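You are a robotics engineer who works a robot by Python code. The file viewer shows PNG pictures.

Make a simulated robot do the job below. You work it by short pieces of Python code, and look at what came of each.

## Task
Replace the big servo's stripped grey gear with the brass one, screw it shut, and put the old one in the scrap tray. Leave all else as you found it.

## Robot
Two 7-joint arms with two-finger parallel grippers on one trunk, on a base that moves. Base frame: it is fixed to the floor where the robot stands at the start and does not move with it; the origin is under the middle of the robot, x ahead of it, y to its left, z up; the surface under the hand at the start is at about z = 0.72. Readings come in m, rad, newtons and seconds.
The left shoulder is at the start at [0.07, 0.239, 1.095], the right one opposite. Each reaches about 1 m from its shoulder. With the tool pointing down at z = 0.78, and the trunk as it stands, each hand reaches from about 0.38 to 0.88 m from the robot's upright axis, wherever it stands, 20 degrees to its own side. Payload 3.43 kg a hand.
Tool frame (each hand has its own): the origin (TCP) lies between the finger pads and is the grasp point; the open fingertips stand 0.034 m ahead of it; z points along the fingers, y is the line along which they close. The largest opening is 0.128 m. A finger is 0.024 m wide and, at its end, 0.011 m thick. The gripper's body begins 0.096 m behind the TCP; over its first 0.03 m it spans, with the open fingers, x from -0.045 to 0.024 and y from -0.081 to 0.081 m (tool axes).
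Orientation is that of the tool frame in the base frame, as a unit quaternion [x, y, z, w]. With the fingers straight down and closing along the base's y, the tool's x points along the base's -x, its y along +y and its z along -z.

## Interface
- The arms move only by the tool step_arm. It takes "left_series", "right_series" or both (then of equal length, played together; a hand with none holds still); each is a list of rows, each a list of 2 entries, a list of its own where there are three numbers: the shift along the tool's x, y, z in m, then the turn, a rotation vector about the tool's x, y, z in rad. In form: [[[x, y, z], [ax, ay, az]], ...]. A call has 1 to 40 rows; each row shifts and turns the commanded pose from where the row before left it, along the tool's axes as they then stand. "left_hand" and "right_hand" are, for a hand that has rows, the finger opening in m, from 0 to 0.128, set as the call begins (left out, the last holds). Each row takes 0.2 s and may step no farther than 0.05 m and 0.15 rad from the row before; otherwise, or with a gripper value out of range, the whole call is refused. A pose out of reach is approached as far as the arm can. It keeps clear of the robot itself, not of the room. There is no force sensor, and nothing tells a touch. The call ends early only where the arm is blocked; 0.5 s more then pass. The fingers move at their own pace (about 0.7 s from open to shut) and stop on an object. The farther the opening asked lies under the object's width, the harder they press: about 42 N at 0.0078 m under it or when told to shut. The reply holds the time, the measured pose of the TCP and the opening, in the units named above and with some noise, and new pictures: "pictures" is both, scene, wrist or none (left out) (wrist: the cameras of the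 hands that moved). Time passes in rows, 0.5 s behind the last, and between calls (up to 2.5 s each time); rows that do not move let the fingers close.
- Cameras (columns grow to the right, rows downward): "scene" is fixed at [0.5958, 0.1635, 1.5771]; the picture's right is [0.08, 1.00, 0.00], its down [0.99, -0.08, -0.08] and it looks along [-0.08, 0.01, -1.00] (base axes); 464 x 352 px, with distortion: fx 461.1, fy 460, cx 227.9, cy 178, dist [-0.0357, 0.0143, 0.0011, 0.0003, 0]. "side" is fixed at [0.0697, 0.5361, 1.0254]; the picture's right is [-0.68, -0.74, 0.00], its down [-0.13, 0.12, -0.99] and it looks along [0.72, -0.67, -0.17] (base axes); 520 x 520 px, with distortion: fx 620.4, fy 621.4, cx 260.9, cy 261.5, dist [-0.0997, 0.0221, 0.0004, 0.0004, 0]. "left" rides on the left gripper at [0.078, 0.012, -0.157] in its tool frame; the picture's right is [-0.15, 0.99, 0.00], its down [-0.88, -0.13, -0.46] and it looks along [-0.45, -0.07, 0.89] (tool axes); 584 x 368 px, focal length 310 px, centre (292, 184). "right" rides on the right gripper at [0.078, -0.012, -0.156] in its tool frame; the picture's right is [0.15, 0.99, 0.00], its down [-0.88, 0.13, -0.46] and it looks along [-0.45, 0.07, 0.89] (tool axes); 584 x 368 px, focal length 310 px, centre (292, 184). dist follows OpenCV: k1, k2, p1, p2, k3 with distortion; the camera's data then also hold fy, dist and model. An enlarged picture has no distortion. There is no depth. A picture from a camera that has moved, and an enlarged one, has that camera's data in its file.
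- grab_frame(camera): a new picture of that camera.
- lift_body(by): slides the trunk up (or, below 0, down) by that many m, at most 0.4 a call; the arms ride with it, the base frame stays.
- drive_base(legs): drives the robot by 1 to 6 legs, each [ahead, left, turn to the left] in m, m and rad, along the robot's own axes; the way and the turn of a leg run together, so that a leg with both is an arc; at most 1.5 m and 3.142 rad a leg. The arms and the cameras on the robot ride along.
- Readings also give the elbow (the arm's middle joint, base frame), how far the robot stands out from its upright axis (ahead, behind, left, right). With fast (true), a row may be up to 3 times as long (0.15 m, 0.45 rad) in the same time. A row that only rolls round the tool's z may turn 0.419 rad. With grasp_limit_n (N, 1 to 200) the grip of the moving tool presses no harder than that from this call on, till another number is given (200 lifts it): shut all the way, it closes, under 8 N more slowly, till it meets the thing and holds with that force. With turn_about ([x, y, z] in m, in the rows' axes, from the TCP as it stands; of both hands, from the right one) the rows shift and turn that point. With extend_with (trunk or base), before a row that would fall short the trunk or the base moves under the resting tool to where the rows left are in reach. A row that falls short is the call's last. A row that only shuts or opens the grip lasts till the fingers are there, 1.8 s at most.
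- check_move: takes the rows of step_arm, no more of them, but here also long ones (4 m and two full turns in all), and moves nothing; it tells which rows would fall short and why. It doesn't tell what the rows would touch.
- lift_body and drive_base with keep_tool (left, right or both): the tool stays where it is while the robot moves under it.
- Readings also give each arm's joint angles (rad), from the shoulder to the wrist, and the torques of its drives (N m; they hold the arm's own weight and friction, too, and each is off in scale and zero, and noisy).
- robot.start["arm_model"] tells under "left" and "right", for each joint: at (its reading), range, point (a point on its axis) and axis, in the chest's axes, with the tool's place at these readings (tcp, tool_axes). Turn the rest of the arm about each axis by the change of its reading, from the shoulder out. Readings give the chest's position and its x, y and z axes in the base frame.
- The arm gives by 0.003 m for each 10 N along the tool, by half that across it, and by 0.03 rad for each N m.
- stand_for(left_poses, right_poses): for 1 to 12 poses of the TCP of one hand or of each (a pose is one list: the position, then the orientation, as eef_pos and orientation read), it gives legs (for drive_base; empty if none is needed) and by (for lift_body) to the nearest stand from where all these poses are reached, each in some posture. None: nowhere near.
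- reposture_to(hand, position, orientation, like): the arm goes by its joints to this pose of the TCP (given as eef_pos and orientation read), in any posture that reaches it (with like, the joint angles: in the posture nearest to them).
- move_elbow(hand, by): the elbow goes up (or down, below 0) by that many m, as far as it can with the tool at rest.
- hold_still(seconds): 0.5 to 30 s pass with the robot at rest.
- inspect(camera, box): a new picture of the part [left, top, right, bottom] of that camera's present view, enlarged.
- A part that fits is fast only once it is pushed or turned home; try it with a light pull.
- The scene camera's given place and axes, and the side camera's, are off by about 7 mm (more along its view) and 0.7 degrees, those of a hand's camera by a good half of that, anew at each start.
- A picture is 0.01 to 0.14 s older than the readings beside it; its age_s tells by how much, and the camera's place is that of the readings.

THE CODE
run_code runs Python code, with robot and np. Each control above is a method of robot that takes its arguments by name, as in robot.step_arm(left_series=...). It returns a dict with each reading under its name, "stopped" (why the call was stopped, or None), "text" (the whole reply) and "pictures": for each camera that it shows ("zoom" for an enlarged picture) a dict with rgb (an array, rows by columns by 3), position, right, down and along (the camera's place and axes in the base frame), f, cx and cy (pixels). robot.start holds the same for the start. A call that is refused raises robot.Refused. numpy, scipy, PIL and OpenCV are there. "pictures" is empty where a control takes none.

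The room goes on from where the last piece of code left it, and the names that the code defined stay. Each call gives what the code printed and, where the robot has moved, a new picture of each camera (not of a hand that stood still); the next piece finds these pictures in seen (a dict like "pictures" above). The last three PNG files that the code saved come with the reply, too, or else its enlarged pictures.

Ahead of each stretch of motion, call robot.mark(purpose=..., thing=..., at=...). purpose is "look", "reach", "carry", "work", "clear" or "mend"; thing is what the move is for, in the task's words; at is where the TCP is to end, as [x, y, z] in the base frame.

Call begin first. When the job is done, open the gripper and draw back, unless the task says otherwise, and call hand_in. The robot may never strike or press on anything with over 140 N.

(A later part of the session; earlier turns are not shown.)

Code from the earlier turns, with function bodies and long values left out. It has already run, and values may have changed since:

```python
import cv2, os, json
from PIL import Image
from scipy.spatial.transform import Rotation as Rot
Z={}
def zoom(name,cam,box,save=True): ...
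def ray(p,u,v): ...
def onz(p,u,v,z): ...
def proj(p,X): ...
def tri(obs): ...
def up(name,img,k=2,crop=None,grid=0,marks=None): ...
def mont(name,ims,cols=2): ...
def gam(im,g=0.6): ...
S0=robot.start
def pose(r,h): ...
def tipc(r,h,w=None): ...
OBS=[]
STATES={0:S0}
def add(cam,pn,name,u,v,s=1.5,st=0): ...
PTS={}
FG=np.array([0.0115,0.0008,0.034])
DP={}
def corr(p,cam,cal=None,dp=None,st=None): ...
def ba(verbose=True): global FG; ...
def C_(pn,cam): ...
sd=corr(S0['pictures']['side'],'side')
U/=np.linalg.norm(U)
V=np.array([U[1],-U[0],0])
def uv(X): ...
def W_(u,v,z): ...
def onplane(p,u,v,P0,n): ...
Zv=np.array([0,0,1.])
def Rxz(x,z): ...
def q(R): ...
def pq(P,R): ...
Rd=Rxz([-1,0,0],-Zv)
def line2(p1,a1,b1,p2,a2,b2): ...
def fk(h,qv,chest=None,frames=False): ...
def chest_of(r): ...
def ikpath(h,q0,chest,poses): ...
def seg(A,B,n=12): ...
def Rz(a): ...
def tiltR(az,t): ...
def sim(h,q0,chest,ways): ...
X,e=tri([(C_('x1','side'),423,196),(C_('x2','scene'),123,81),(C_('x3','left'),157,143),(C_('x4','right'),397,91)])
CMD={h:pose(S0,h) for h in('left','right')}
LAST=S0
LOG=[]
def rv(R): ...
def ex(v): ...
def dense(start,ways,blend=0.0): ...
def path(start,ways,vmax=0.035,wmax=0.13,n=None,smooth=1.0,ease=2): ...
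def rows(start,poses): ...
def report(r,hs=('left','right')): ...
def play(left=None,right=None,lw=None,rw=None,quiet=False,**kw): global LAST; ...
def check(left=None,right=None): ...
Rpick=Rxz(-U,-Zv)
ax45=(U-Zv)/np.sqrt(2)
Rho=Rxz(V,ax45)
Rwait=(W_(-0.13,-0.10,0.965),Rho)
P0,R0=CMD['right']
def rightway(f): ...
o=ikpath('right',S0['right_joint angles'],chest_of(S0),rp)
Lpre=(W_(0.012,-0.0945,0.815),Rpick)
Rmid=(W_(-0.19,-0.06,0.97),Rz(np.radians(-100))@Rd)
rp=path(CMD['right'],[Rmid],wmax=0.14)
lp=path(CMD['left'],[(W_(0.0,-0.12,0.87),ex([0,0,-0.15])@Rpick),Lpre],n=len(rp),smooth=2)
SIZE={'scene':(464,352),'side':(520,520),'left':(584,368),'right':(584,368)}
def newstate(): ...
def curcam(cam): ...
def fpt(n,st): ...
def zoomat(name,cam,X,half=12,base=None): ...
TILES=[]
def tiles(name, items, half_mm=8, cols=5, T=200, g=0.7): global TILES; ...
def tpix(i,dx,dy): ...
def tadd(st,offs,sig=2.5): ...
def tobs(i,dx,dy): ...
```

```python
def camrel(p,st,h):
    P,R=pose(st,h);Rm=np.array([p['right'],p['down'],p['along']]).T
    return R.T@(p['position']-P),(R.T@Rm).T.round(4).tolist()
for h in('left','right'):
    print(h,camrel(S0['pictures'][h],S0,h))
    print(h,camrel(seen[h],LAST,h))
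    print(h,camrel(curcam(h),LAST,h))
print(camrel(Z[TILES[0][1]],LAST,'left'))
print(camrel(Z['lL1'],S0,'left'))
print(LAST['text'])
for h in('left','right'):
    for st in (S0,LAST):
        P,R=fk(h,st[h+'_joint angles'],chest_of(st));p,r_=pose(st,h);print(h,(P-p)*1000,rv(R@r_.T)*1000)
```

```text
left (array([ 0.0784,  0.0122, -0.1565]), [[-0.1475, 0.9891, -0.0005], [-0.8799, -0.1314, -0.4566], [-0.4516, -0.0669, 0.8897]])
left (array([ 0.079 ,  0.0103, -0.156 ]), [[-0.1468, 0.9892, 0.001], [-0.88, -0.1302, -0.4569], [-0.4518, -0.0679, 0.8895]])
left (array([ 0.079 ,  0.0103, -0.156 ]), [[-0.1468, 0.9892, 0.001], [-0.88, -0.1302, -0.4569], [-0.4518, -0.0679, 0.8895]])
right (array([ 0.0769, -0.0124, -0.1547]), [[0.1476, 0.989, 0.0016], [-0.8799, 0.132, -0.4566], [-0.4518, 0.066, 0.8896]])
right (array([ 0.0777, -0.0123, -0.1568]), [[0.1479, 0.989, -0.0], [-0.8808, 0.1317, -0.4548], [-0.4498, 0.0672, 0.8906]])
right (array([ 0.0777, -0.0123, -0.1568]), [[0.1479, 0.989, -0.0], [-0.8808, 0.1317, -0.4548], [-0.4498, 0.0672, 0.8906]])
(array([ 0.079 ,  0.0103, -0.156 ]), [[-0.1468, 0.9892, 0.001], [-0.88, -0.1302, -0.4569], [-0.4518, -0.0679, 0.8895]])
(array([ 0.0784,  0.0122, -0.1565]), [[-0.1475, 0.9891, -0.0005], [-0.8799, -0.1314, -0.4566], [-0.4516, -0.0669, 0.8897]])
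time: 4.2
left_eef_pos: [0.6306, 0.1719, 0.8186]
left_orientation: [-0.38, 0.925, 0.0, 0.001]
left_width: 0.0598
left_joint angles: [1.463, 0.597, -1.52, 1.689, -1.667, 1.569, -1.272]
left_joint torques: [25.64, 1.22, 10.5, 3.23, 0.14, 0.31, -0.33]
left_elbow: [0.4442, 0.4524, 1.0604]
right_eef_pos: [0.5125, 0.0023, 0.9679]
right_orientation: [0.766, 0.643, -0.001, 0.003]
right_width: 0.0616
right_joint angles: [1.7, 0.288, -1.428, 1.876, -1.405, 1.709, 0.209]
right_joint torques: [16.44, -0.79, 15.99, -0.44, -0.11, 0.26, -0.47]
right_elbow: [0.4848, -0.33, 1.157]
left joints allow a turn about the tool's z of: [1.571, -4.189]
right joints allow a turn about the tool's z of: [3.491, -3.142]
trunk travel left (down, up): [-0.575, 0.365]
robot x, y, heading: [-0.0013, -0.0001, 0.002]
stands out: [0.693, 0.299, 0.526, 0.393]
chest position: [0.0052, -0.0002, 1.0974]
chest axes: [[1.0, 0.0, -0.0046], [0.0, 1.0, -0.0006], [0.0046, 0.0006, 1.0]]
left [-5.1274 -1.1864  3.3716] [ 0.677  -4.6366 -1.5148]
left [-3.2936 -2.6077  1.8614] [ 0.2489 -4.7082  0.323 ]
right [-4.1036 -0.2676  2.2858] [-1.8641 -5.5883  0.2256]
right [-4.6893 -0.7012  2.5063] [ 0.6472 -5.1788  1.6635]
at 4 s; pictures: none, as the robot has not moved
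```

```python
def orth(M):
    a,_,b=np.linalg.svd(M);return a@b
MNT={'left':(np.array([0.0782,0.0117,-0.1565]),orth(np.array([[-0.1475,0.9891,0],[-0.880,-0.131,-0.4565],[-0.4516,-0.0673,0.8897]]).T)),
     'right':(np.array([0.0782,-0.0117,-0.1565]),orth(np.array([[0.1475,0.9891,0],[-0.880,0.131,-0.4565],[-0.4516,0.0673,0.8897]]).T))}
def fuse(r,pics):
    s={k:v for k,v in r.items() if k!='pictures'};s['raw']={}
    for h in('left','right'):
        P,R=pose(r,h);p=pics[h];Rc=orth(np.array([p['right'],p['down'],p['along']]).T)@MNT[h][1].T
        Rm=orth(R+Rc);Pc=np.array(p['position'])-Rm@MNT[h][0]
        s['raw'][h]=(P,Pc);s[h+'_eef_pos']=(P+Pc)/2;s[h+'_orientation']=Rot.from_matrix(Rm).as_quat()
    return s
def attach(p,h,s):
    P,R=pose(s,h);Rm=R@MNT[h][1];p=dict(p);p.update(position=P+R@MNT[h][0],right=Rm[:,0],down=Rm[:,1],along=Rm[:,2]);return p
STATES[0]=fuse(S0,S0['pictures']);STATES[1]=LAST=fuse(LAST,{h:curcam(h) for h in('left','right')})
for i,o in enumerate(OBS):
    if o[0] in MNT: OBS[i]=(o[0],attach(o[1],o[0],STATES[o[2]]))+o[2:]
for cam,pn,*_ in TILES:
    if cam in MNT: Z[pn]=attach(Z[pn],cam,LAST)
_raw=lambda cam:robot.grab_frame(camera=cam)['pictures'][cam]
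def now():
    global LAST
    if 'raw' not in LAST: LAST=fuse(LAST,{h:_raw(h) for h in('left','right')})
    return LAST
def curcam(cam):
    p=_raw(cam);return attach(p,cam,now()) if cam in MNT else p
def zoom(name,cam,box,save=True):
    p=robot.inspect(camera=cam,box=box)['pictures']['zoom']
    if cam in MNT:p=attach(p,cam,now())
    Z[name]=p
    if save: Image.fromarray(p['rgb']).save(name+'.png')
    return p
def newstate():
    k=max(STATES)+1;STATES[k]=now();return k
tadd(1,{0:(-26,-5),1:(-24,-4),3:(-28,-1),4:(-27,-4),5:(-28,2),7:(-28,-4),8:(-25,-6),9:(4,12),10:(8,13),11:(7,19),12:(9,20),13:(12,-6),14:(2,-8),16:(1,0),17:(-4,-14),18:(-6,-13),19:(-3,-7)})
SP,SR=0.0006,0.0012
ba()
for s in(0,1):print(STATES[s]['raw'])
print(uv(pose(LAST,'left')[0]+DP[(1,'left')][:3]),uv(pose(LAST,'right')[0]+DP[(1,'right')][:3]))
```

```text
rms 0.5121675318934676 FG [0.0117 0.0011 0.034 ]
scene [-0.0021  0.      0.0091  0.0061 -0.0009  0.0058]
side [-0.0003  0.003   0.004  -0.0058 -0.0018 -0.001 ]
left [-0.0024  0.0052  0.0013 -0.0061 -0.0026  0.0028]
right [ 0.0002  0.0053  0.0034  0.0034 -0.0022  0.0027]
base1 [0.6329 0.0831 0.7267] [0.5 0.5 1. ]
base2 [0.7024 0.1524 0.7264] [0.7 0.6 1. ]
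base4 [0.6765 0.0397 0.7267] [0.7 0.6 0.9]
brass [0.8428 0.2266 0.7413] [0.9 0.7 1. ]
c1 [0.6405 0.0832 0.7946] [0.5 0.4 0.7]
c2 [0.7022 0.1453 0.7937] [0.6 0.5 0.8]
c3 [0.7392 0.1088 0.794 ] [0.6 0.5 0.8]
c4 [0.6766 0.0468 0.7945] [0.5 0.5 0.8]
dblk [0.7092 0.248  0.7262] [0.7 0.6 0.9]
dtip [0.7205 0.2587 0.725 ] [0.7 0.6 0.9]
fl1 [0.6273 0.0695 0.7694] [0.5 0.5 0.7]
fl4 [0.6635 0.0333 0.7694] [0.5 0.5 0.7]
mot [0.5793 0.0419 0.7541] [0.4 0.5 0.7]
pin1 [ 0.5065 -0.0748  0.7369] [0.5 0.6 0.8]
pin2 [ 0.481  -0.1005  0.7368] [0.5 0.7 0.8]
screwA [0.6508 0.057  0.7764] [0.4 0.4 0.7]
screwB [0.7288 0.1349 0.7761] [0.7 0.6 0.9]
shaft [0.6766 0.083  0.8063] [0.5 0.4 0.8]
(0, 'left') [ 0.     -0.0005  0.0004 -0.0005 -0.0003 -0.0004]
(0, 'right') [ 0.0002 -0.0003 -0.0003 -0.0005 -0.0003 -0.    ]
(1, 'left') [-0.0004  0.0003 -0.0007  0.0002  0.0004  0.    ]
(1, 'right') [ 0.0001  0.0007  0.0006  0.0005 -0.0006  0.0002]
bad right 0 fl1 [-0.1856 -2.5129]
{'left': (array([0.449 , 0.2689, 1.0095]), array([0.4488, 0.2694, 1.0095])), 'right': (array([ 0.6561, -0.1193,  0.9436]), array([ 0.6574, -0.1201,  0.9418]))}
{'left': (array([0.6306, 0.1719, 0.8186]), array([0.6311, 0.1703, 0.8181])), 'right': (array([0.5125, 0.0023, 0.9679]), array([0.5119, 0.0021, 0.9681]))}
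[ 0.0111 -0.0948  0.8177] [-0.1916 -0.0591  0.9686]
at 4 s; pictures: none, as the robot has not moved
```

```python
def rel(h,d=(0,0,0),R=None):
    P,R0=CMD[h];return (P+d[0]*U+d[1]*V+d[2]*Zv, R0 if R is None else R@R0)
def hold(h,n=1): return [CMD[h]]*n
r=play(left=path(CMD['left'],[rel('left',(0,0.0005,-0.060))],vmax=0.025),quiet=True)
r=play(left=hold('left'),lw=0.0)
tiles('m1',[('side',('F','left',1,1)),('side',('F','left',-1,1)),('side','dblk'),('left','dblk')],cols=4)
```

```text
t 6.5 stopped None chest z 1.0974
left uvz [ 0.0106 -0.0943  0.757 ] err mm [-1.4 -0.3  2. ] rot mrad [-1.8 -0.8 -1.2] w 0.0282 elbow [ 0.07 -0.43  1.03]
   q [1.377, 0.586, -1.553, 1.655, -1.742, 1.494, -1.285] tau [24.43, 3.03, 9.3, 3.59, -0.06, 0.36, -0.42]
at 7 s; pictures: scene, left, side, m1.png
```

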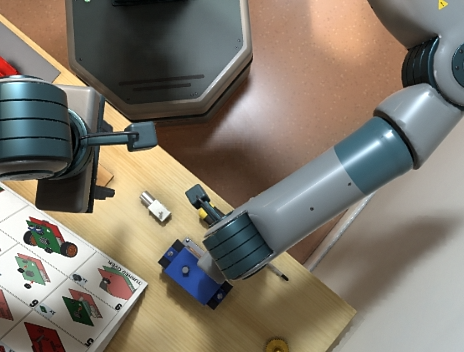

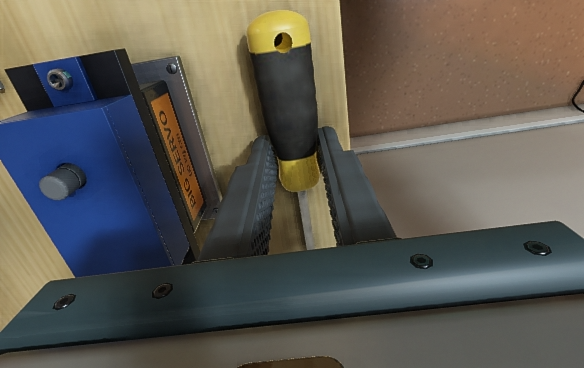

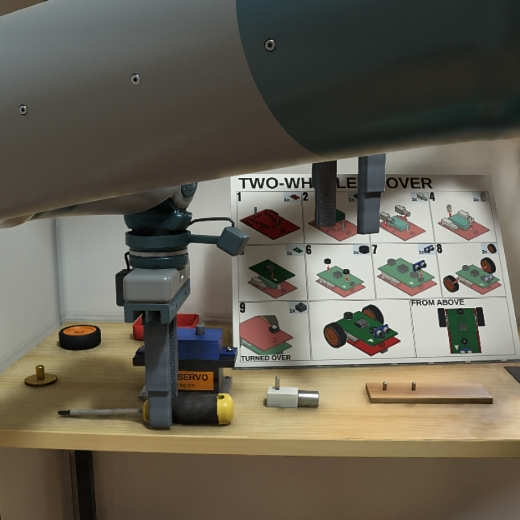

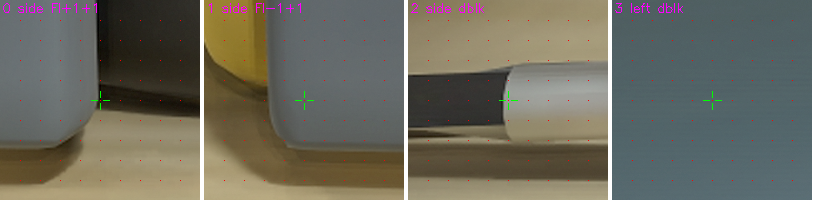

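```python
PICK_CMD=CMD['left']; PICK_MEAS=pose(now(),'left');print(uv(PICK_MEAS[0]))
sgn=np.sign(np.cross(V,-Zv)@U)   # +angle about sgn*V tips fingers toward +U
def tU(a): return ex(V*sgn*a)
Lho=(W_(-0.01,-0.10,0.885),tU(-np.radians(42.1))@Rpick)
butt_l=np.array([0.080,0,0.0217]);tip_l=np.array([-0.1255,0,0.032])
butt=Lho[0]+Lho[1]@butt_l;tip=Lho[0]+Lho[1]@tip_l;print(uv(butt),uv(tip),(tip-butt)/np.linalg.norm(tip-butt)@ax45)
Rgr=butt+0.025*ax45;Rwait=(Rgr-0.078*ax45,Rho)
P0=CMD['right'][0]
rways=[(P0+(Rwait[0]-P0)*f**2,tU(np.radians(45)*f)@Rz(np.radians(-100-125*f))@Rd) for f in np.linspace(0,1,7)[1:]]
rp=path(CMD['right'],rways,wmax=0.14)
lp=path(CMD['left'],[rel('left',(0,0,0.04)),Lho],vmax=0.02,wmax=0.08,smooth=1.5)
print(len(lp),len(rp));check(lp+[lp[-1]]*(len(rp)-len(lp)),rp)
robot.mark(purpose='carry',thing='screwdriver',at=Lho[0].tolist())
r=play(lp,rp)
```

```text
[ 0.0106 -0.0937  0.7574]
[-0.0839 -0.1     0.9225] [ 0.0617 -0.1     0.7771] 0.9999998569933072
14 19
every row is in reach
t 10.9 stopped None chest z 1.0925
left uvz [-0.0115 -0.1     0.8866] err mm [-1.5  0.   1.6] rot mrad [ 1.2 -1.  -0. ] w 0.0282 elbow [ 0.07 -0.43  1.03]
   q [1.382, 0.599, -1.295, 1.311, -1.03, 1.73, -1.571] tau [26.29, 2.31, 9.87, 3.47, 1.05, 0.24, -0.4]
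right uvz [-0.122  -0.1001  0.9596] err mm [-0.6 -0.1 -0.4] rot mrad [-2.7  1.7  1.2] w 0.0616 elbow [-0.47  0.17  1.04]
   q [1.431, 0.351, -1.302, 2.255, -2.227, 1.445, 2.628] tau [15.31, -0.94, 14.5, -0.07, -1.18, -0.18, -0.52]
at 11 s; pictures: scene, right, left, side
```

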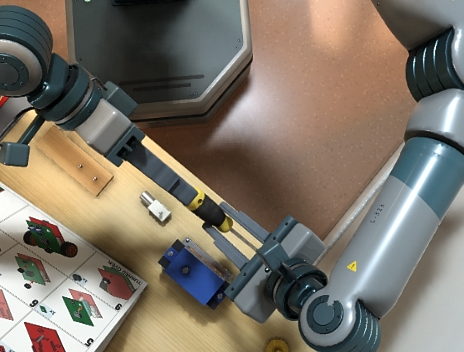

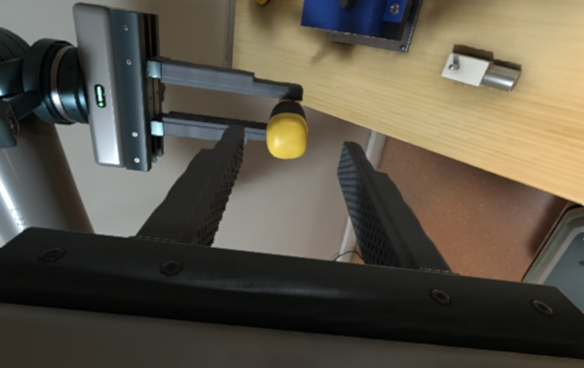

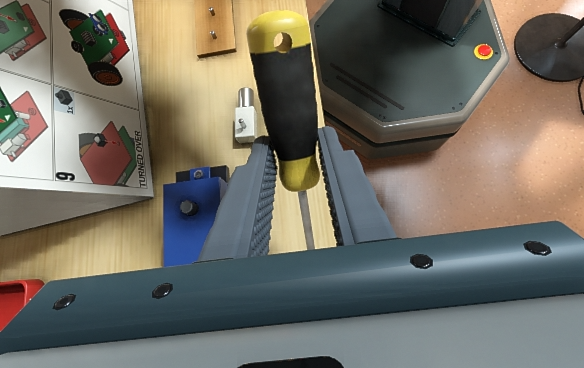

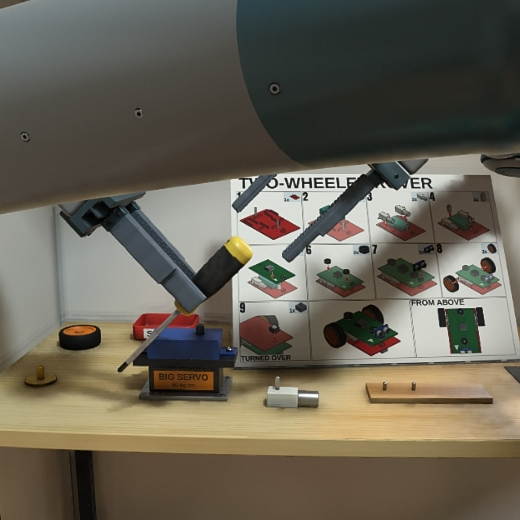

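```python
def overlay(pn,cam,lines=(),pts=(),k=1,g=.7,grid=50):
    p=corr(Z[pn],cam);im=up(None,gam(p['rgb'],g),k,grid=grid)
    f=lambda X:tuple(int(round(((c+.5)*k-.5)*16)) for c in proj(p,X))
    for a,b in lines: cv2.line(im,f(a),f(b),(0,255,0),1,cv2.LINE_AA,4)
    for X in pts: cv2.circle(im,f(X),40,(255,0,255),1,cv2.LINE_AA,4)
    return im
s=now();Pr,Rr=pose(s,'right');Pl,Rl=pose(s,'left')
axis=[(Pr+Rr[:,2]*0.0,Pr+Rr[:,2]*0.28)]
fp=[fpt(('F',h,sx,sy),s) for h in('left','right') for sx in(-1,1) for sy in(-1,1)]
zoom('v1','side',[110,190,300,380],False);zoom('v2','scene',[160,170,260,260],False);zoom('v3','left',[220,0,370,255],False);zoom('v4','right',[220,70,370,170],False)
Image.fromarray(overlay('v1','side',axis,fp,2)).save('m1.png')
Image.fromarray(overlay('v2','scene',axis,fp,2)).save('m2.png')
mont('m3',[overlay('v3','left',axis,fp),overlay('v4','right',axis,fp)])
```

```text
at 11 s; pictures: m1.png, m2.png, m3.png
```

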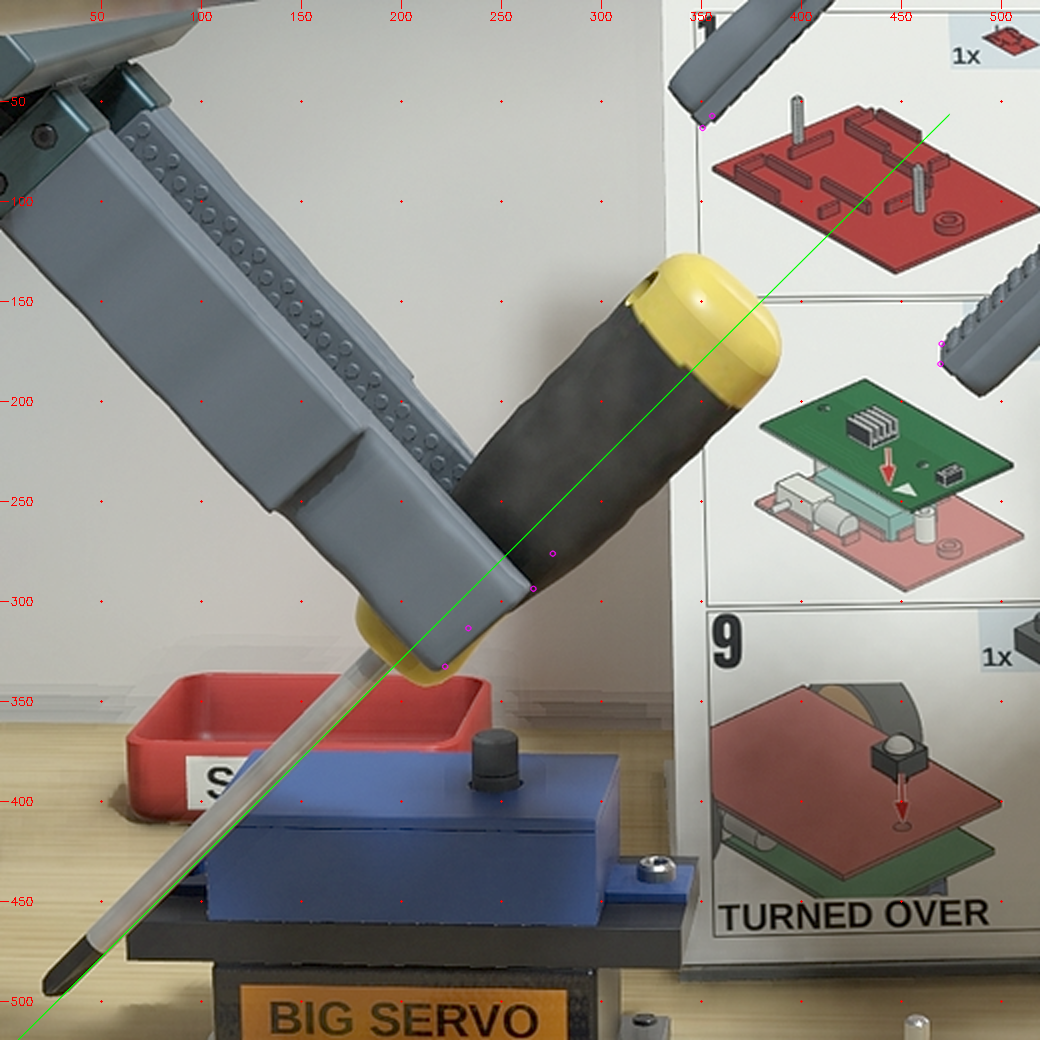

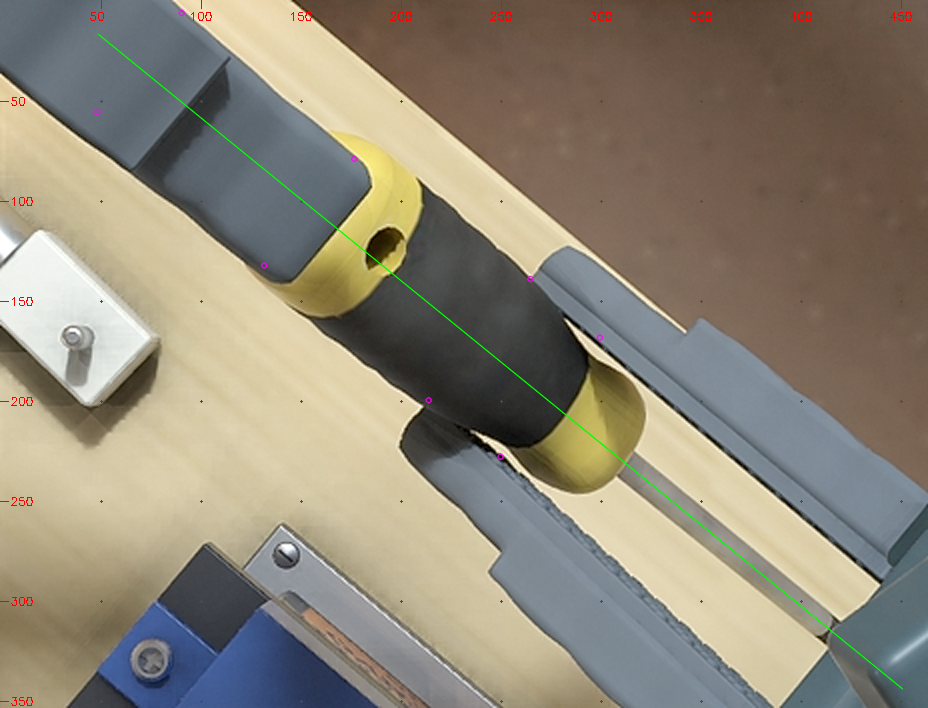

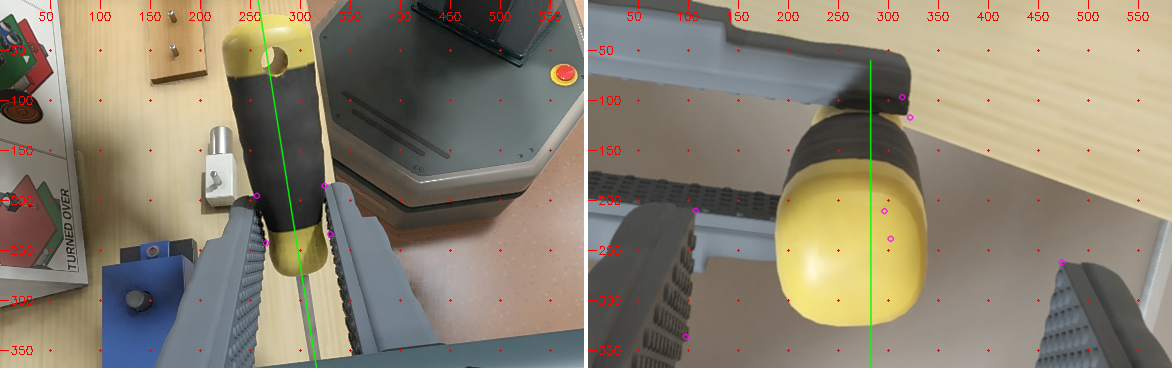

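```python
v1=C_('v1','side');v2=C_('v2','scene');v3=C_('v3','left')
inR=lambda X:(Rr.T@(X-Pr)*1000).round(1)
root,e=tri([(v1,187,328),(v2,313,231),(v3,301,275)]);print('root',inR(root),e)
blk,e=tri([(v1,47,472),(v2,412,313)]);print('blk',inR(blk),e)
for nm,a in {'tip':(23,496),'capTop':(313,151),'capBot':(369,204),'midTop':(258,203),'midBot':(317,260),'buttc':(372,143)}.items():
    print(nm,inR(onplane(v1,*a,root,V)))
for nm,a,zz in [('capL',(224,62),None),('capR',(314,54),None),('midL',(235,135),None),('midR',(324,128),None),('shaft',(316,350),None)]:
    print(nm,inR(onplane(v3,*a,root,Rr[:,1])))
for nm,a in [('capL',(150,157)),('capR',(209,90)),('midL',(190,186)),('midR',(254,124))]:
    print(nm,inR(onplane(v2,*a,root,Rr[:,1])))
print(Rr.T@V,Rr.T@Zv)
```

```text
root [ -0.1  -5.1 158. ] [0.0013442456079039828, 0.0019854437127157544, 0.000674039187885942]
blk [  0.2  -2.8 242.2] [0.0002240125619649475, 0.00022401256196487296]
tip [ -0.3  -2.7 256.4]
capTop [  0.  -18.3  70.3]
capBot [-0.  11.9 69.8]
midTop [ -0.  -19.1 100.5]
midBot [ -0.1  13.2 100.4]
buttc [ 0.  -4.2 51.8]
capL [15.2 -5.1 63.9]
capR [-17.   -5.1  66.2]
midL [16.7 -5.1 89.9]
midR [-17.8  -5.1  92.5]
shaft [ -1.6  -5.1 203.3]
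capL [16.  -5.1 70.7]
capR [-16.2  -5.1  71.6]
midL [15.4 -5.1 94.9]
midR [-17.4  -5.1  99.5]
[1.     0.0007 0.0016] [ 0.0017 -0.7045 -0.7097]
at 11 s; pictures: none, as the robot has not moved
```

```python
def relt(h,d,R=None):
    P,R0=CMD[h];return (P+R0@np.array(d,float),R0 if R is None else R0@R)
tgt=relt('right',(-0.0008,-0.003,0.078))
robot.mark(purpose='reach',thing='screwdriver',at=tgt[0].tolist())
r=play(right=path(CMD['right'],[relt('right',(-0.0008,-0.003,0.02)),tgt],vmax=0.025),quiet=True)
r=play(right=hold('right'),rw=0.0)
report(r,['left'])
s=now();Pr,Rr=pose(s,'right');axis=[(Pr+Rr[:,2]*0.0,Pr+Rr[:,2]*0.2)]
fp=[fpt(('F',h,sx,sy),s) for h in('left','right') for sx in(-1,1) for sy in(-1,1)]
zoom('v1','side',[110,190,300,380],False);zoom('v2','scene',[170,180,260,260],False);zoom('v3','left',[220,0,370,255],False);zoom('v4','right',[220,70,370,200],False)
mont('m1',[overlay('v1','side',axis,fp),overlay('v2','scene',axis,fp),overlay('v3','left',axis,fp),overlay('v4','right',axis,fp)])
```

```text
t 13.2 stopped None chest z 1.0933
right uvz [-0.065  -0.0996  0.9039] err mm [-0.9  1.2 -3.1] rot mrad [-0.   3.4  0.5] w 0.0288 elbow [-0.45  0.15  1.01]
   q [1.34, 0.279, -1.37, 2.08, -2.351, 1.342, 2.548] tau [14.61, -1.2, 15.18, 1.31, -0.82, 0.05, -0.64]
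t 13.2 stopped None chest z 1.0933
left uvz [-0.0118 -0.0998  0.8864] err mm [-1.8  0.2  1.4] rot mrad [ 0.5  0.7 -0.3] w 0.0281 elbow [ 0.08 -0.43  1.03]
   q [1.379, 0.599, -1.297, 1.311, -1.03, 1.728, -1.573] tau [26.93, 3.53, 9.86, 4.0, 0.88, 0.5, -0.41]
at 13 s; pictures: scene, right, side, m1.png
```

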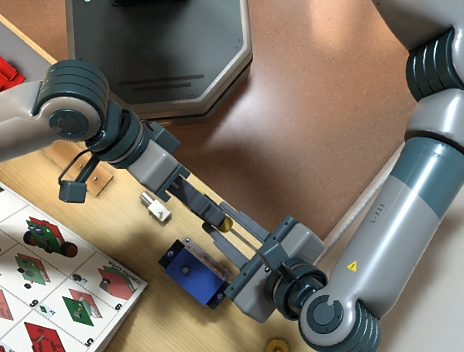

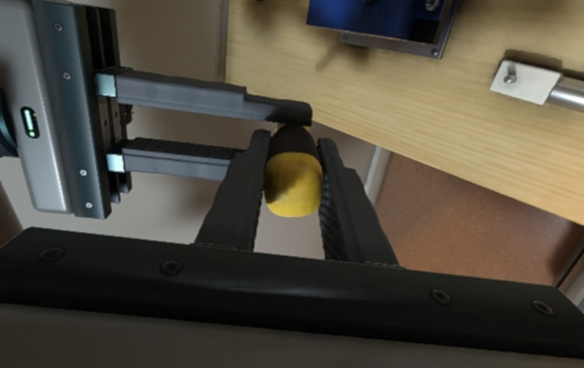

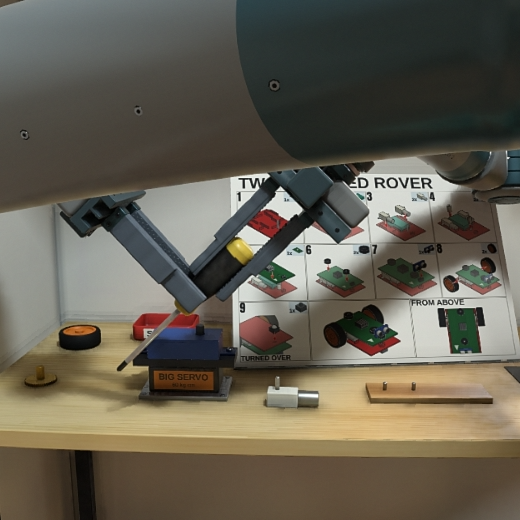

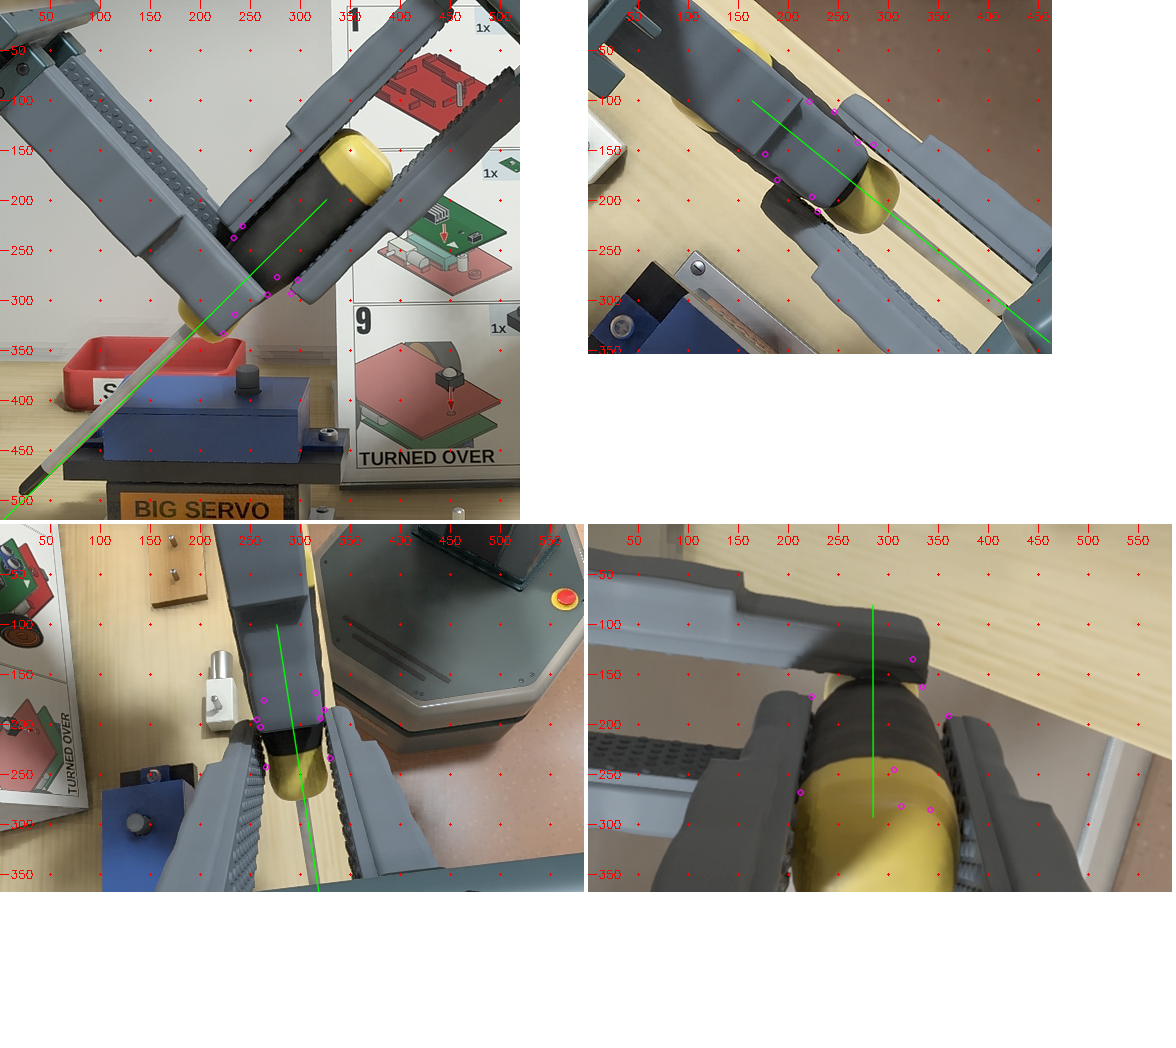

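```python
HO={'left':CMD['left'],'right':CMD['right'],'ml':pose(now(),'left'),'mr':pose(now(),'right')}
def ortho(p,cam,Xc,half=0.006,T=300,g=.7,step=0.002,corrected=False):
    # top view on the plane z=Xc[2]; picture right = -U (as in the side camera), up = +V
    q_=p if corrected else corr(p,cam);s=2*half/T
    src=np.float32([proj(q_,Xc-U*a*half-V*b*half) for a,b in((-1,-1),(1,-1),(1,1),(-1,1))])
    H=cv2.getPerspectiveTransform(src,np.float32([[0,0],[T,0],[T,T],[0,T]]))
    im=cv2.warpPerspective(gam(p['rgb'],g),H,(T,T),flags=cv2.INTER_CUBIC)
    n=int(half/step)
    for a in range(-n,n+1):
        for b in range(-n,n+1):
            cv2.circle(im,(int(round(T/2+a*step/s)),int(round(T/2+b*step/s))),2 if a==b==0 else 1,(0,255,0) if a==b==0 else (255,0,0),-1)
    return im
def top(cam,X,half=0.006,T=300,g=.7,step=0.002,lab=''):
    b=curcam(cam);c=corr(b,cam);dist=(X-c['position'])@c['along']
    p=zoomat('tmp',cam,X,max(6,half*1.6/dist*c['f']),b);im=ortho(p,cam,X,half,T,g,step)
    cv2.putText(im,cam+' '+lab,(2,12),0,0.42,(255,0,255),1);return im
ims=[top('scene',PTS['screwA'],lab='A'),top('left',PTS['screwA'],lab='A'),top('right',PTS['screwA'],lab='A'),ortho(Z['a'],'scene',PTS['screwB']),top('scene',PTS['screwB'],lab='B')]
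tipw=Pr+Rr[:,2]*0.172
p=zoomat('tp','side',tipw,10);ims.append(cv2.resize(gam(p['rgb'],.5),(300,300)))
mont('m1',ims,3)
X0=np.array([0.08,0,0])
def chk(h,ways):
    cur=CMD[h];ps=[]
    for w in ways: ps+=seg(cur,w,2);cur=w
    print(h,robot.check_move(**{h+'_series':rows(CMD[h],ps)})['text'])
chk('left',[(W_(0,0,0.86)-X0,Rpick),(W_(0,0,0.81)-X0,Rpick),(W_(0.2,0.016,0.8)-X0,Rd),(W_(0.2,0.016,0.76)-X0,Rd),(W_(0.07,0.238,0.85)-X0,tiltR(-.35,.45)),(W_(0.07,0.238,0.77)-X0,tiltR(-.35,.45))])
Ru=Rxz(V,-Zv)
chk('right',[(W_(-0.055,0,1.0)-X0,Ru),(W_(-0.055,0,0.95)-X0,Ru),(W_(0.055,0,1.0)-X0,Ru),(W_(0.055,0,0.95)-X0,Ru),(W_(0.055,0,0.95)-X0,Rz(2.4)@Ru),(W_(0.055,0,0.95)-X0,Rz(4.8)@Ru)])
```

```text
left left hand would fall short: row 3, 4 (row 3: the arm would meet the other arm; short by 0.003 m and 0.0 rad; another posture of the arm reaches the last pose; with extend_with the robot looks for a place from which the rows are in reach)
right every row is in reach
at 13 s; pictures: scene, side, m1.png
```

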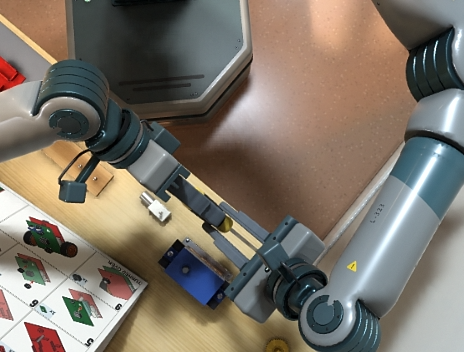

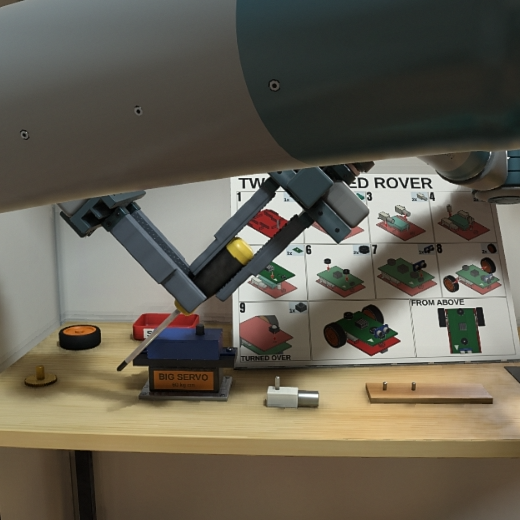

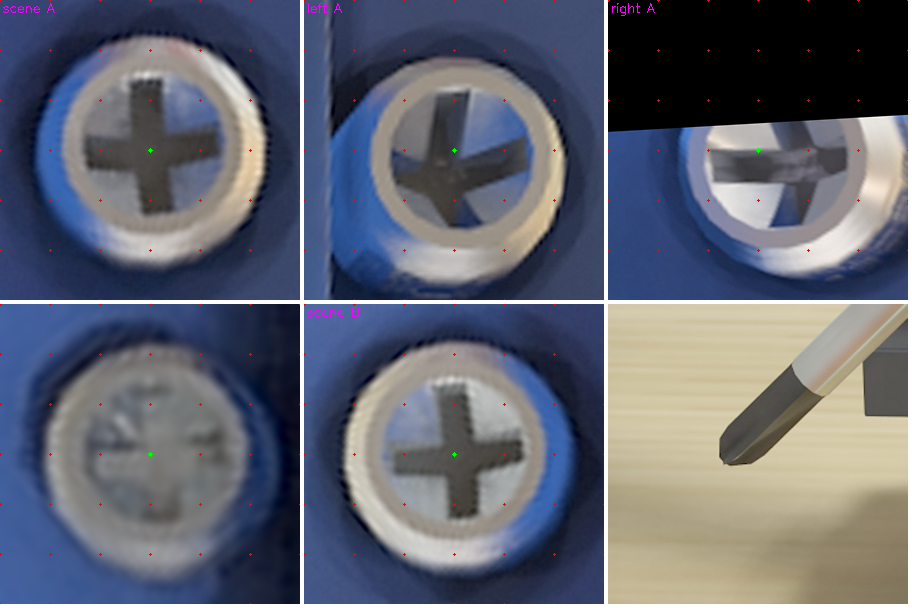

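```python
def tV(a): return ex(-U*a*np.sign(np.cross(-U,-Zv)@V))   # tips fingers toward +V
print((tV(.3)@(-Zv))@V)
Rpark=tV(np.radians(20))@tU(-np.radians(30))@Rpick
LPARK=(W_(0.09,-0.18,0.88),Rpark)
lp=hold('left',3)+path(CMD['left'],[relt('left',(0,0,-0.055)),(LPARK[0]-X0,Rpark)],vmax=0.03,smooth=1)
Rh=(W_(0.055,0,0.995)-X0,Rz(np.radians(5))@Ru)
rp=hold('right',8)+path(CMD['right'],[Rh],vmax=0.025,wmax=0.12)
print(len(lp),len(rp));check(lp+[lp[-1]]*(len(rp)-len(lp)),rp)
robot.mark(purpose='carry',thing='screwdriver',at=W_(0.055,0,0.995).tolist())
r=play(lp,rp,lw=0.075)
```

```text
0.29552020666133955
12 17
every row is in reach
t 17.6 stopped None chest z 1.0946
left uvz [ 0.0329 -0.2351  0.8821] err mm [-0.5  1.4  2.1] rot mrad [-0.7  2.6 -3.5] w 0.0751 elbow [ 0.08 -0.63  1.04]
   q [1.264, 1.068, -1.19, 1.78, -1.131, 1.447, -1.773] tau [18.56, 6.35, 10.07, 3.17, 0.72, -0.05, -0.47]
right uvz [-0.002  -0.0574  0.9938] err mm [-0.5 -0.9 -1.2] rot mrad [-1.2  2.6  0.4] w 0.0288 elbow [-0.32  0.04  1.16]
   q [1.709, -0.119, -1.381, 1.04, -1.543, 1.789, 1.874] tau [19.41, 0.48, 13.63, 0.18, -0.25, 0.25, -0.38]
at 18 s; pictures: scene, right, left, side
```

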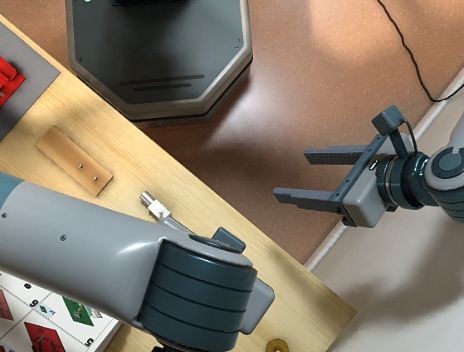

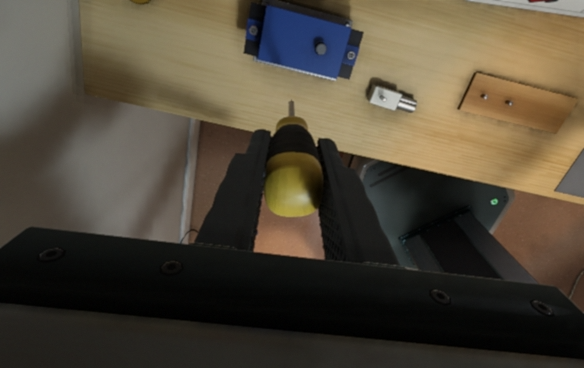

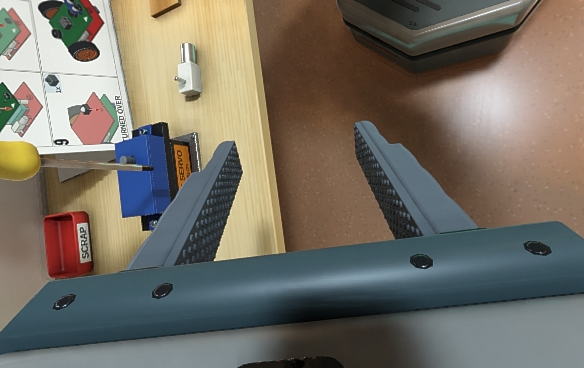

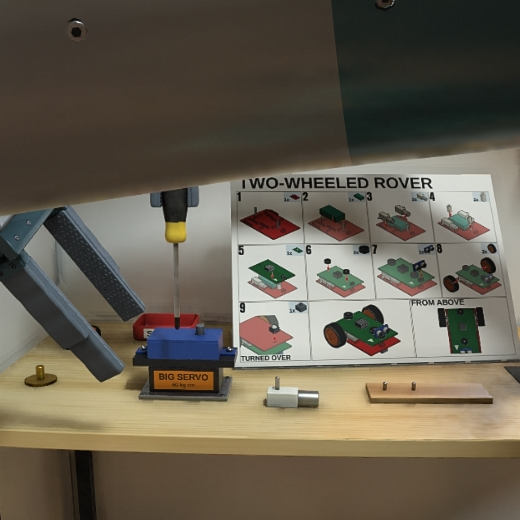

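```python
st2=newstate()
tiles('m1',[('left',n) for n in ['screwA','screwB','c3','c4','mot']]+[('right',n) for n in ['screwA','screwB','shaft','mot','pin1','pin2']]+[('side',('F','left',1,1)),('side',('F','left',1,-1)),('side',('F','left',-1,1))])
T2=list(TILES)
before=LAST
robot.mark(purpose='carry',thing='screwdriver',at=W_(0.055,0,0.995).tolist())
r=robot.drive_base(legs=[[0.08,0,0]]);LAST=r;LOG.append(r)
print(r['stopped'],r['robot x, y, heading'],r['chest position'])
for h in CMD: CMD[h]=(CMD[h][0]+X0,CMD[h][1])
report(r)
```

```text
None [0.0811, -0.0018, 0.005] [0.0874, 0.0017, 1.0938]
t 19.6 stopped None chest z 1.0938
left uvz [ 0.0904 -0.1781  0.883 ] err mm [0.4 1.9 3. ] rot mrad [-1.2 -1.6 -2.2] w 0.0751 elbow [ 0.14 -0.58  1.04]
   q [1.262, 1.072, -1.189, 1.785, -1.133, 1.44, -1.775] tau [18.23, 5.72, 9.63, 2.99, 0.68, 0.03, -0.6]
right uvz [0.0557 0.0015 0.9937] err mm [ 0.7  1.5 -1.3] rot mrad [-1.9  0.7  0.4] w 0.0288 elbow [-0.27  0.09  1.16]
   q [1.709, -0.119, -1.379, 1.042, -1.543, 1.789, 1.874] tau [18.64, 0.13, 12.67, 0.27, -0.21, 0.21, -0.6]
at 20 s; pictures: scene, right, left, side, m1.png
```

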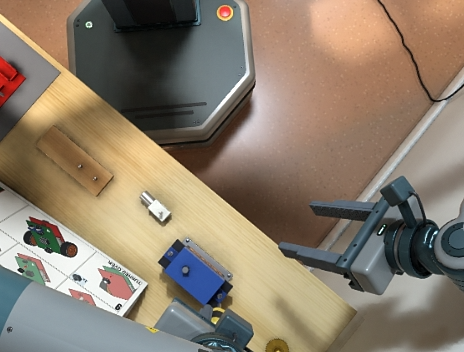

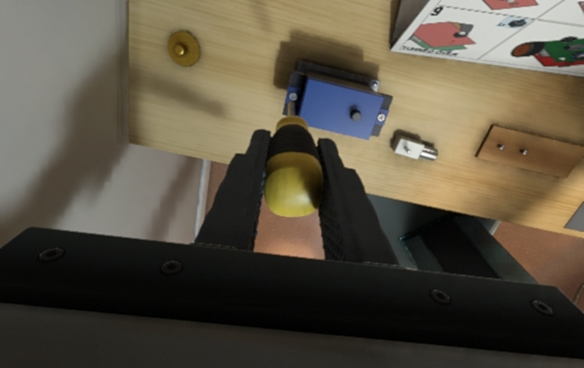

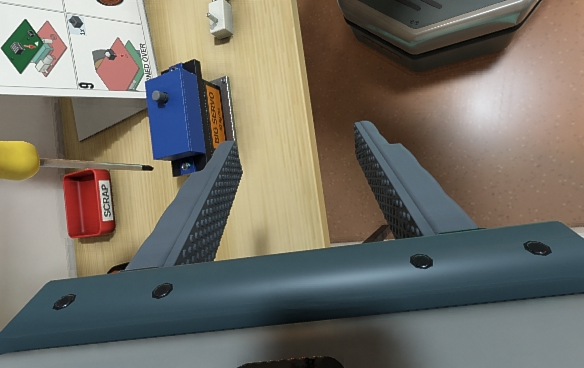

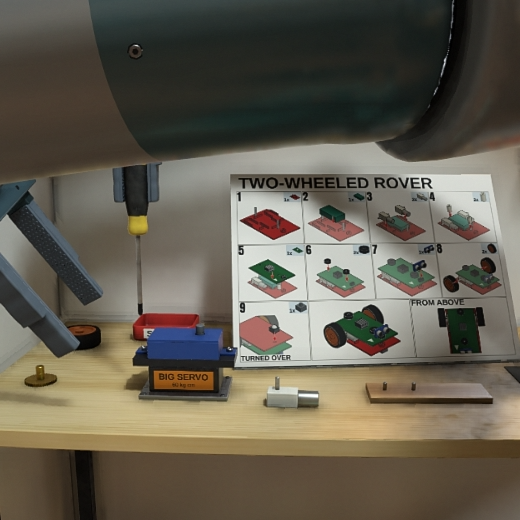

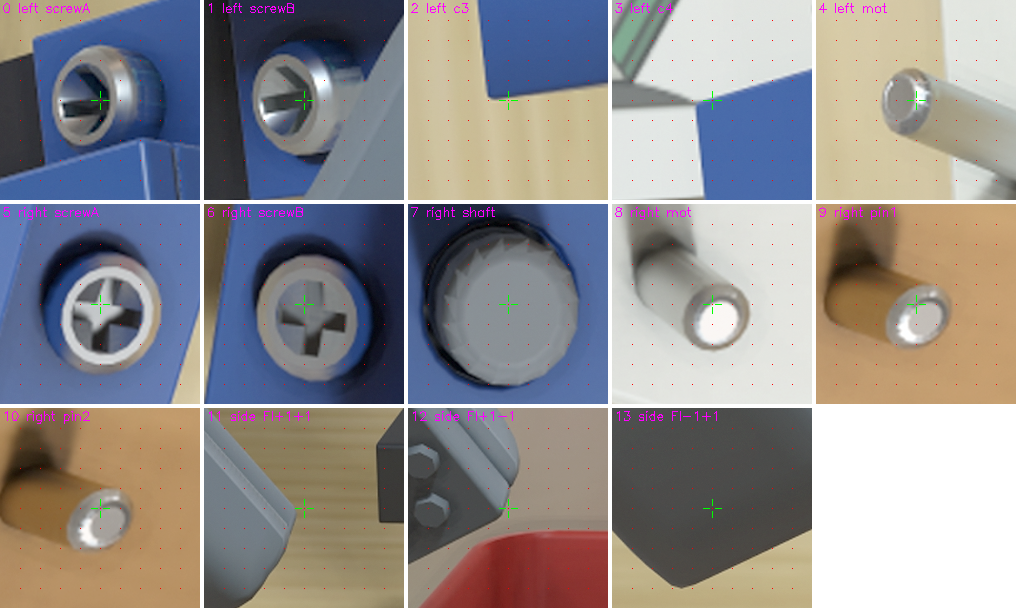

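```python
TILES=T2
tadd(2,{0:(-19,2),1:(-19,4),2:(-19,-1),3:(-16,3),4:(-12,2),5:(7,12),6:(7,16),7:(7,13),8:(6,16),9:(11,14),10:(7,17),11:(-8,1),12:(-8,8)})
st3=newstate();Pr,Rr=pose(now(),'right')
tipw=Pr+Rr@np.array([0,0,0.178])
tiles('m1',[('left',n) for n in ['screwB','c3','c2','shaft',('tip',tipw)]]+[('right',n) for n in ['screwA','screwB','shaft','brass',('tip',tipw)]]+[('side','screwB'),('side',('tip',tipw)),('side',('root',Pr+Rr[:,2]*0.08)),('left',('root',Pr+Rr[:,2]*0.08)),('side',('F','left',1,1))])
ims=[]
for cam in('side','left','right'):
    b=curcam(cam);p=zoomat('tp',cam,tipw-Rr[:,2]*0.006,9,b);ims.append(cv2.resize(gam(p['rgb'],.45),None,fx=400/p['rgb'].shape[0],fy=400/p['rgb'].shape[0]))
mont('m2',ims,3)
```

```text
at 20 s; pictures: m1.png, m2.png
```

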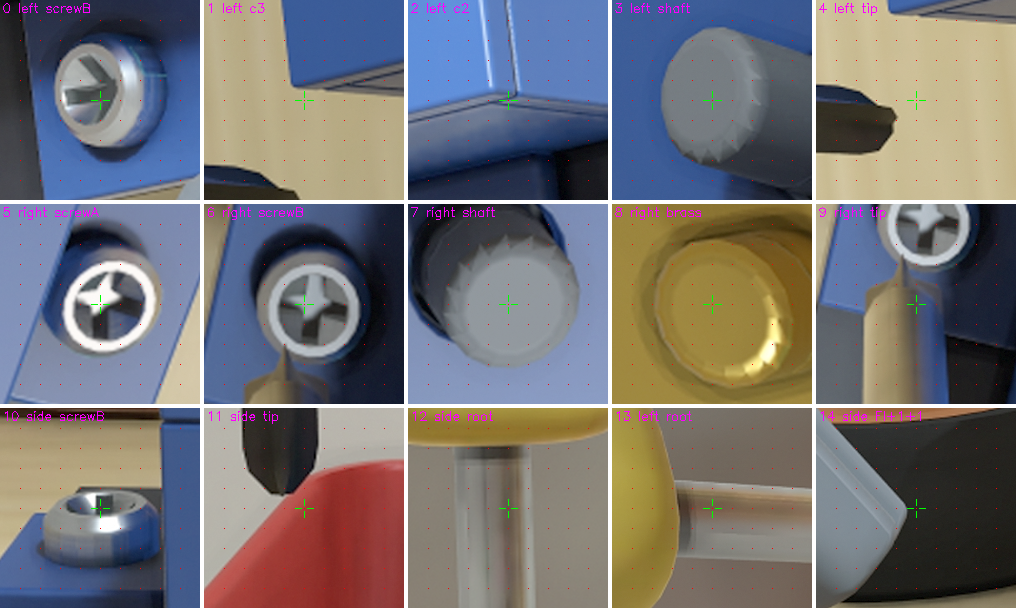

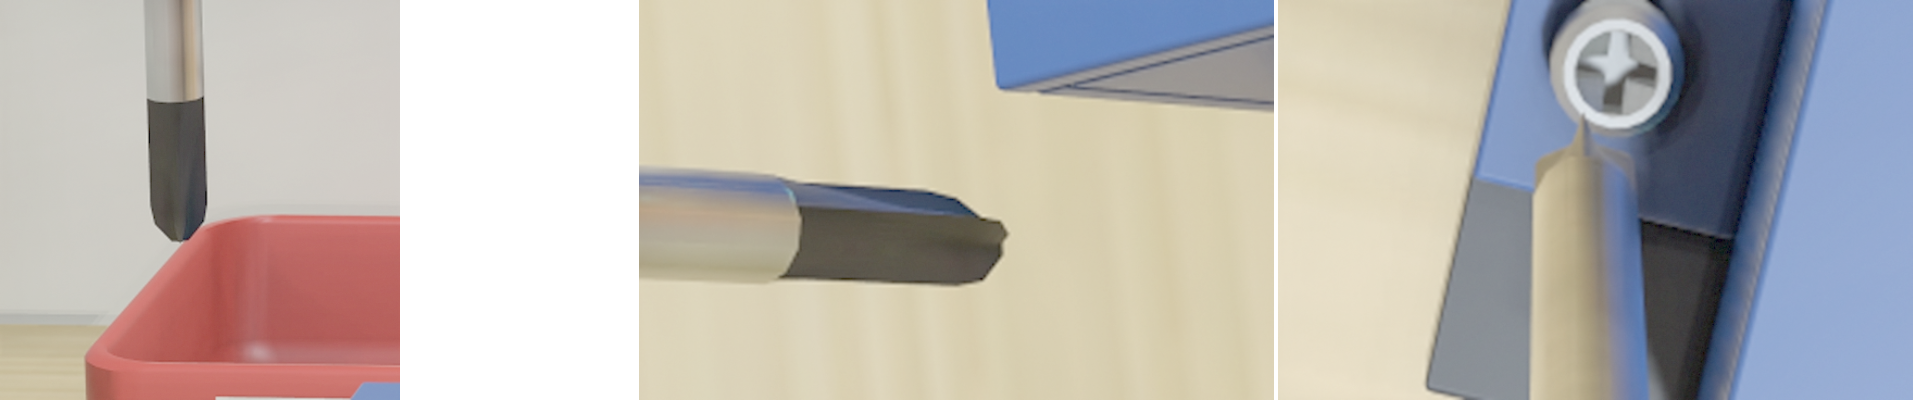

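```python
TILES=[(c,p,{'tip':'tip3','root':'root3'}.get(n,n) if isinstance(n,str) else n,cc,s) for c,p,n,cc,s in TILES]
tadd(3,{0:(-14,-5),1:(-12,-12),2:(-6,-5),3:(-6,-5),4:(-22,18),5:(9,3),6:(10,6),7:(10,6),8:(2,6),10:(-1,-2),11:(-22,-14),14:(-9,2)})
add(*tpix(9,-14,-42)[:5],s=TILES[9][4]*6,st=3)
ba(False)
print({k:uv(PTS[k]) for k in('screwA','screwB','shaft','brass','tip3','c1','c3')})
d=DP[(3,'right')];print('tip in tool',Rr.T@(PTS['tip3']-Pr-d[:3])*1000,d)
print('root',Rr.T@(tri([tobs(12,-14,-58),tobs(13,-35,10)])[0]-Pr-d[:3])*1000)
tipw=PTS['tip3']
ims=[top('right',tipw+Zv*0.004,half=0.005,T=400,g=.5),top('right',PTS['screwB'],half=0.005,T=400)]
p=zoomat('tp','side',tipw+Zv*0.004,6);im=p['rgb'].astype(float);ims.append(cv2.resize(np.clip((im-25)*4,0,255).astype(np.uint8)[110:410,110:410],(400,400)))
mont('m1',ims,3)
```

```text
{'screwA': array([-0.0556,  0.0006,  0.777 ]), 'screwB': array([0.0545, 0.0005, 0.7769]), 'shaft': array([-0.019 ,  0.0003,  0.8068]), 'brass': array([0.2   , 0.0161, 0.7421]), 'tip3': array([0.0571, 0.0029, 0.817 ]), 'c1': array([-0.0445, -0.0254,  0.7951]), 'c3': array([0.0432, 0.0261, 0.7948])}
tip in tool [  1.7284  -1.24   176.5722] [ 0.0001  0.0004 -0.0004 -0.      0.0001 -0.    ]
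root [-2.1289 -0.6983 75.0766]
at 20 s; pictures: m1.png
```

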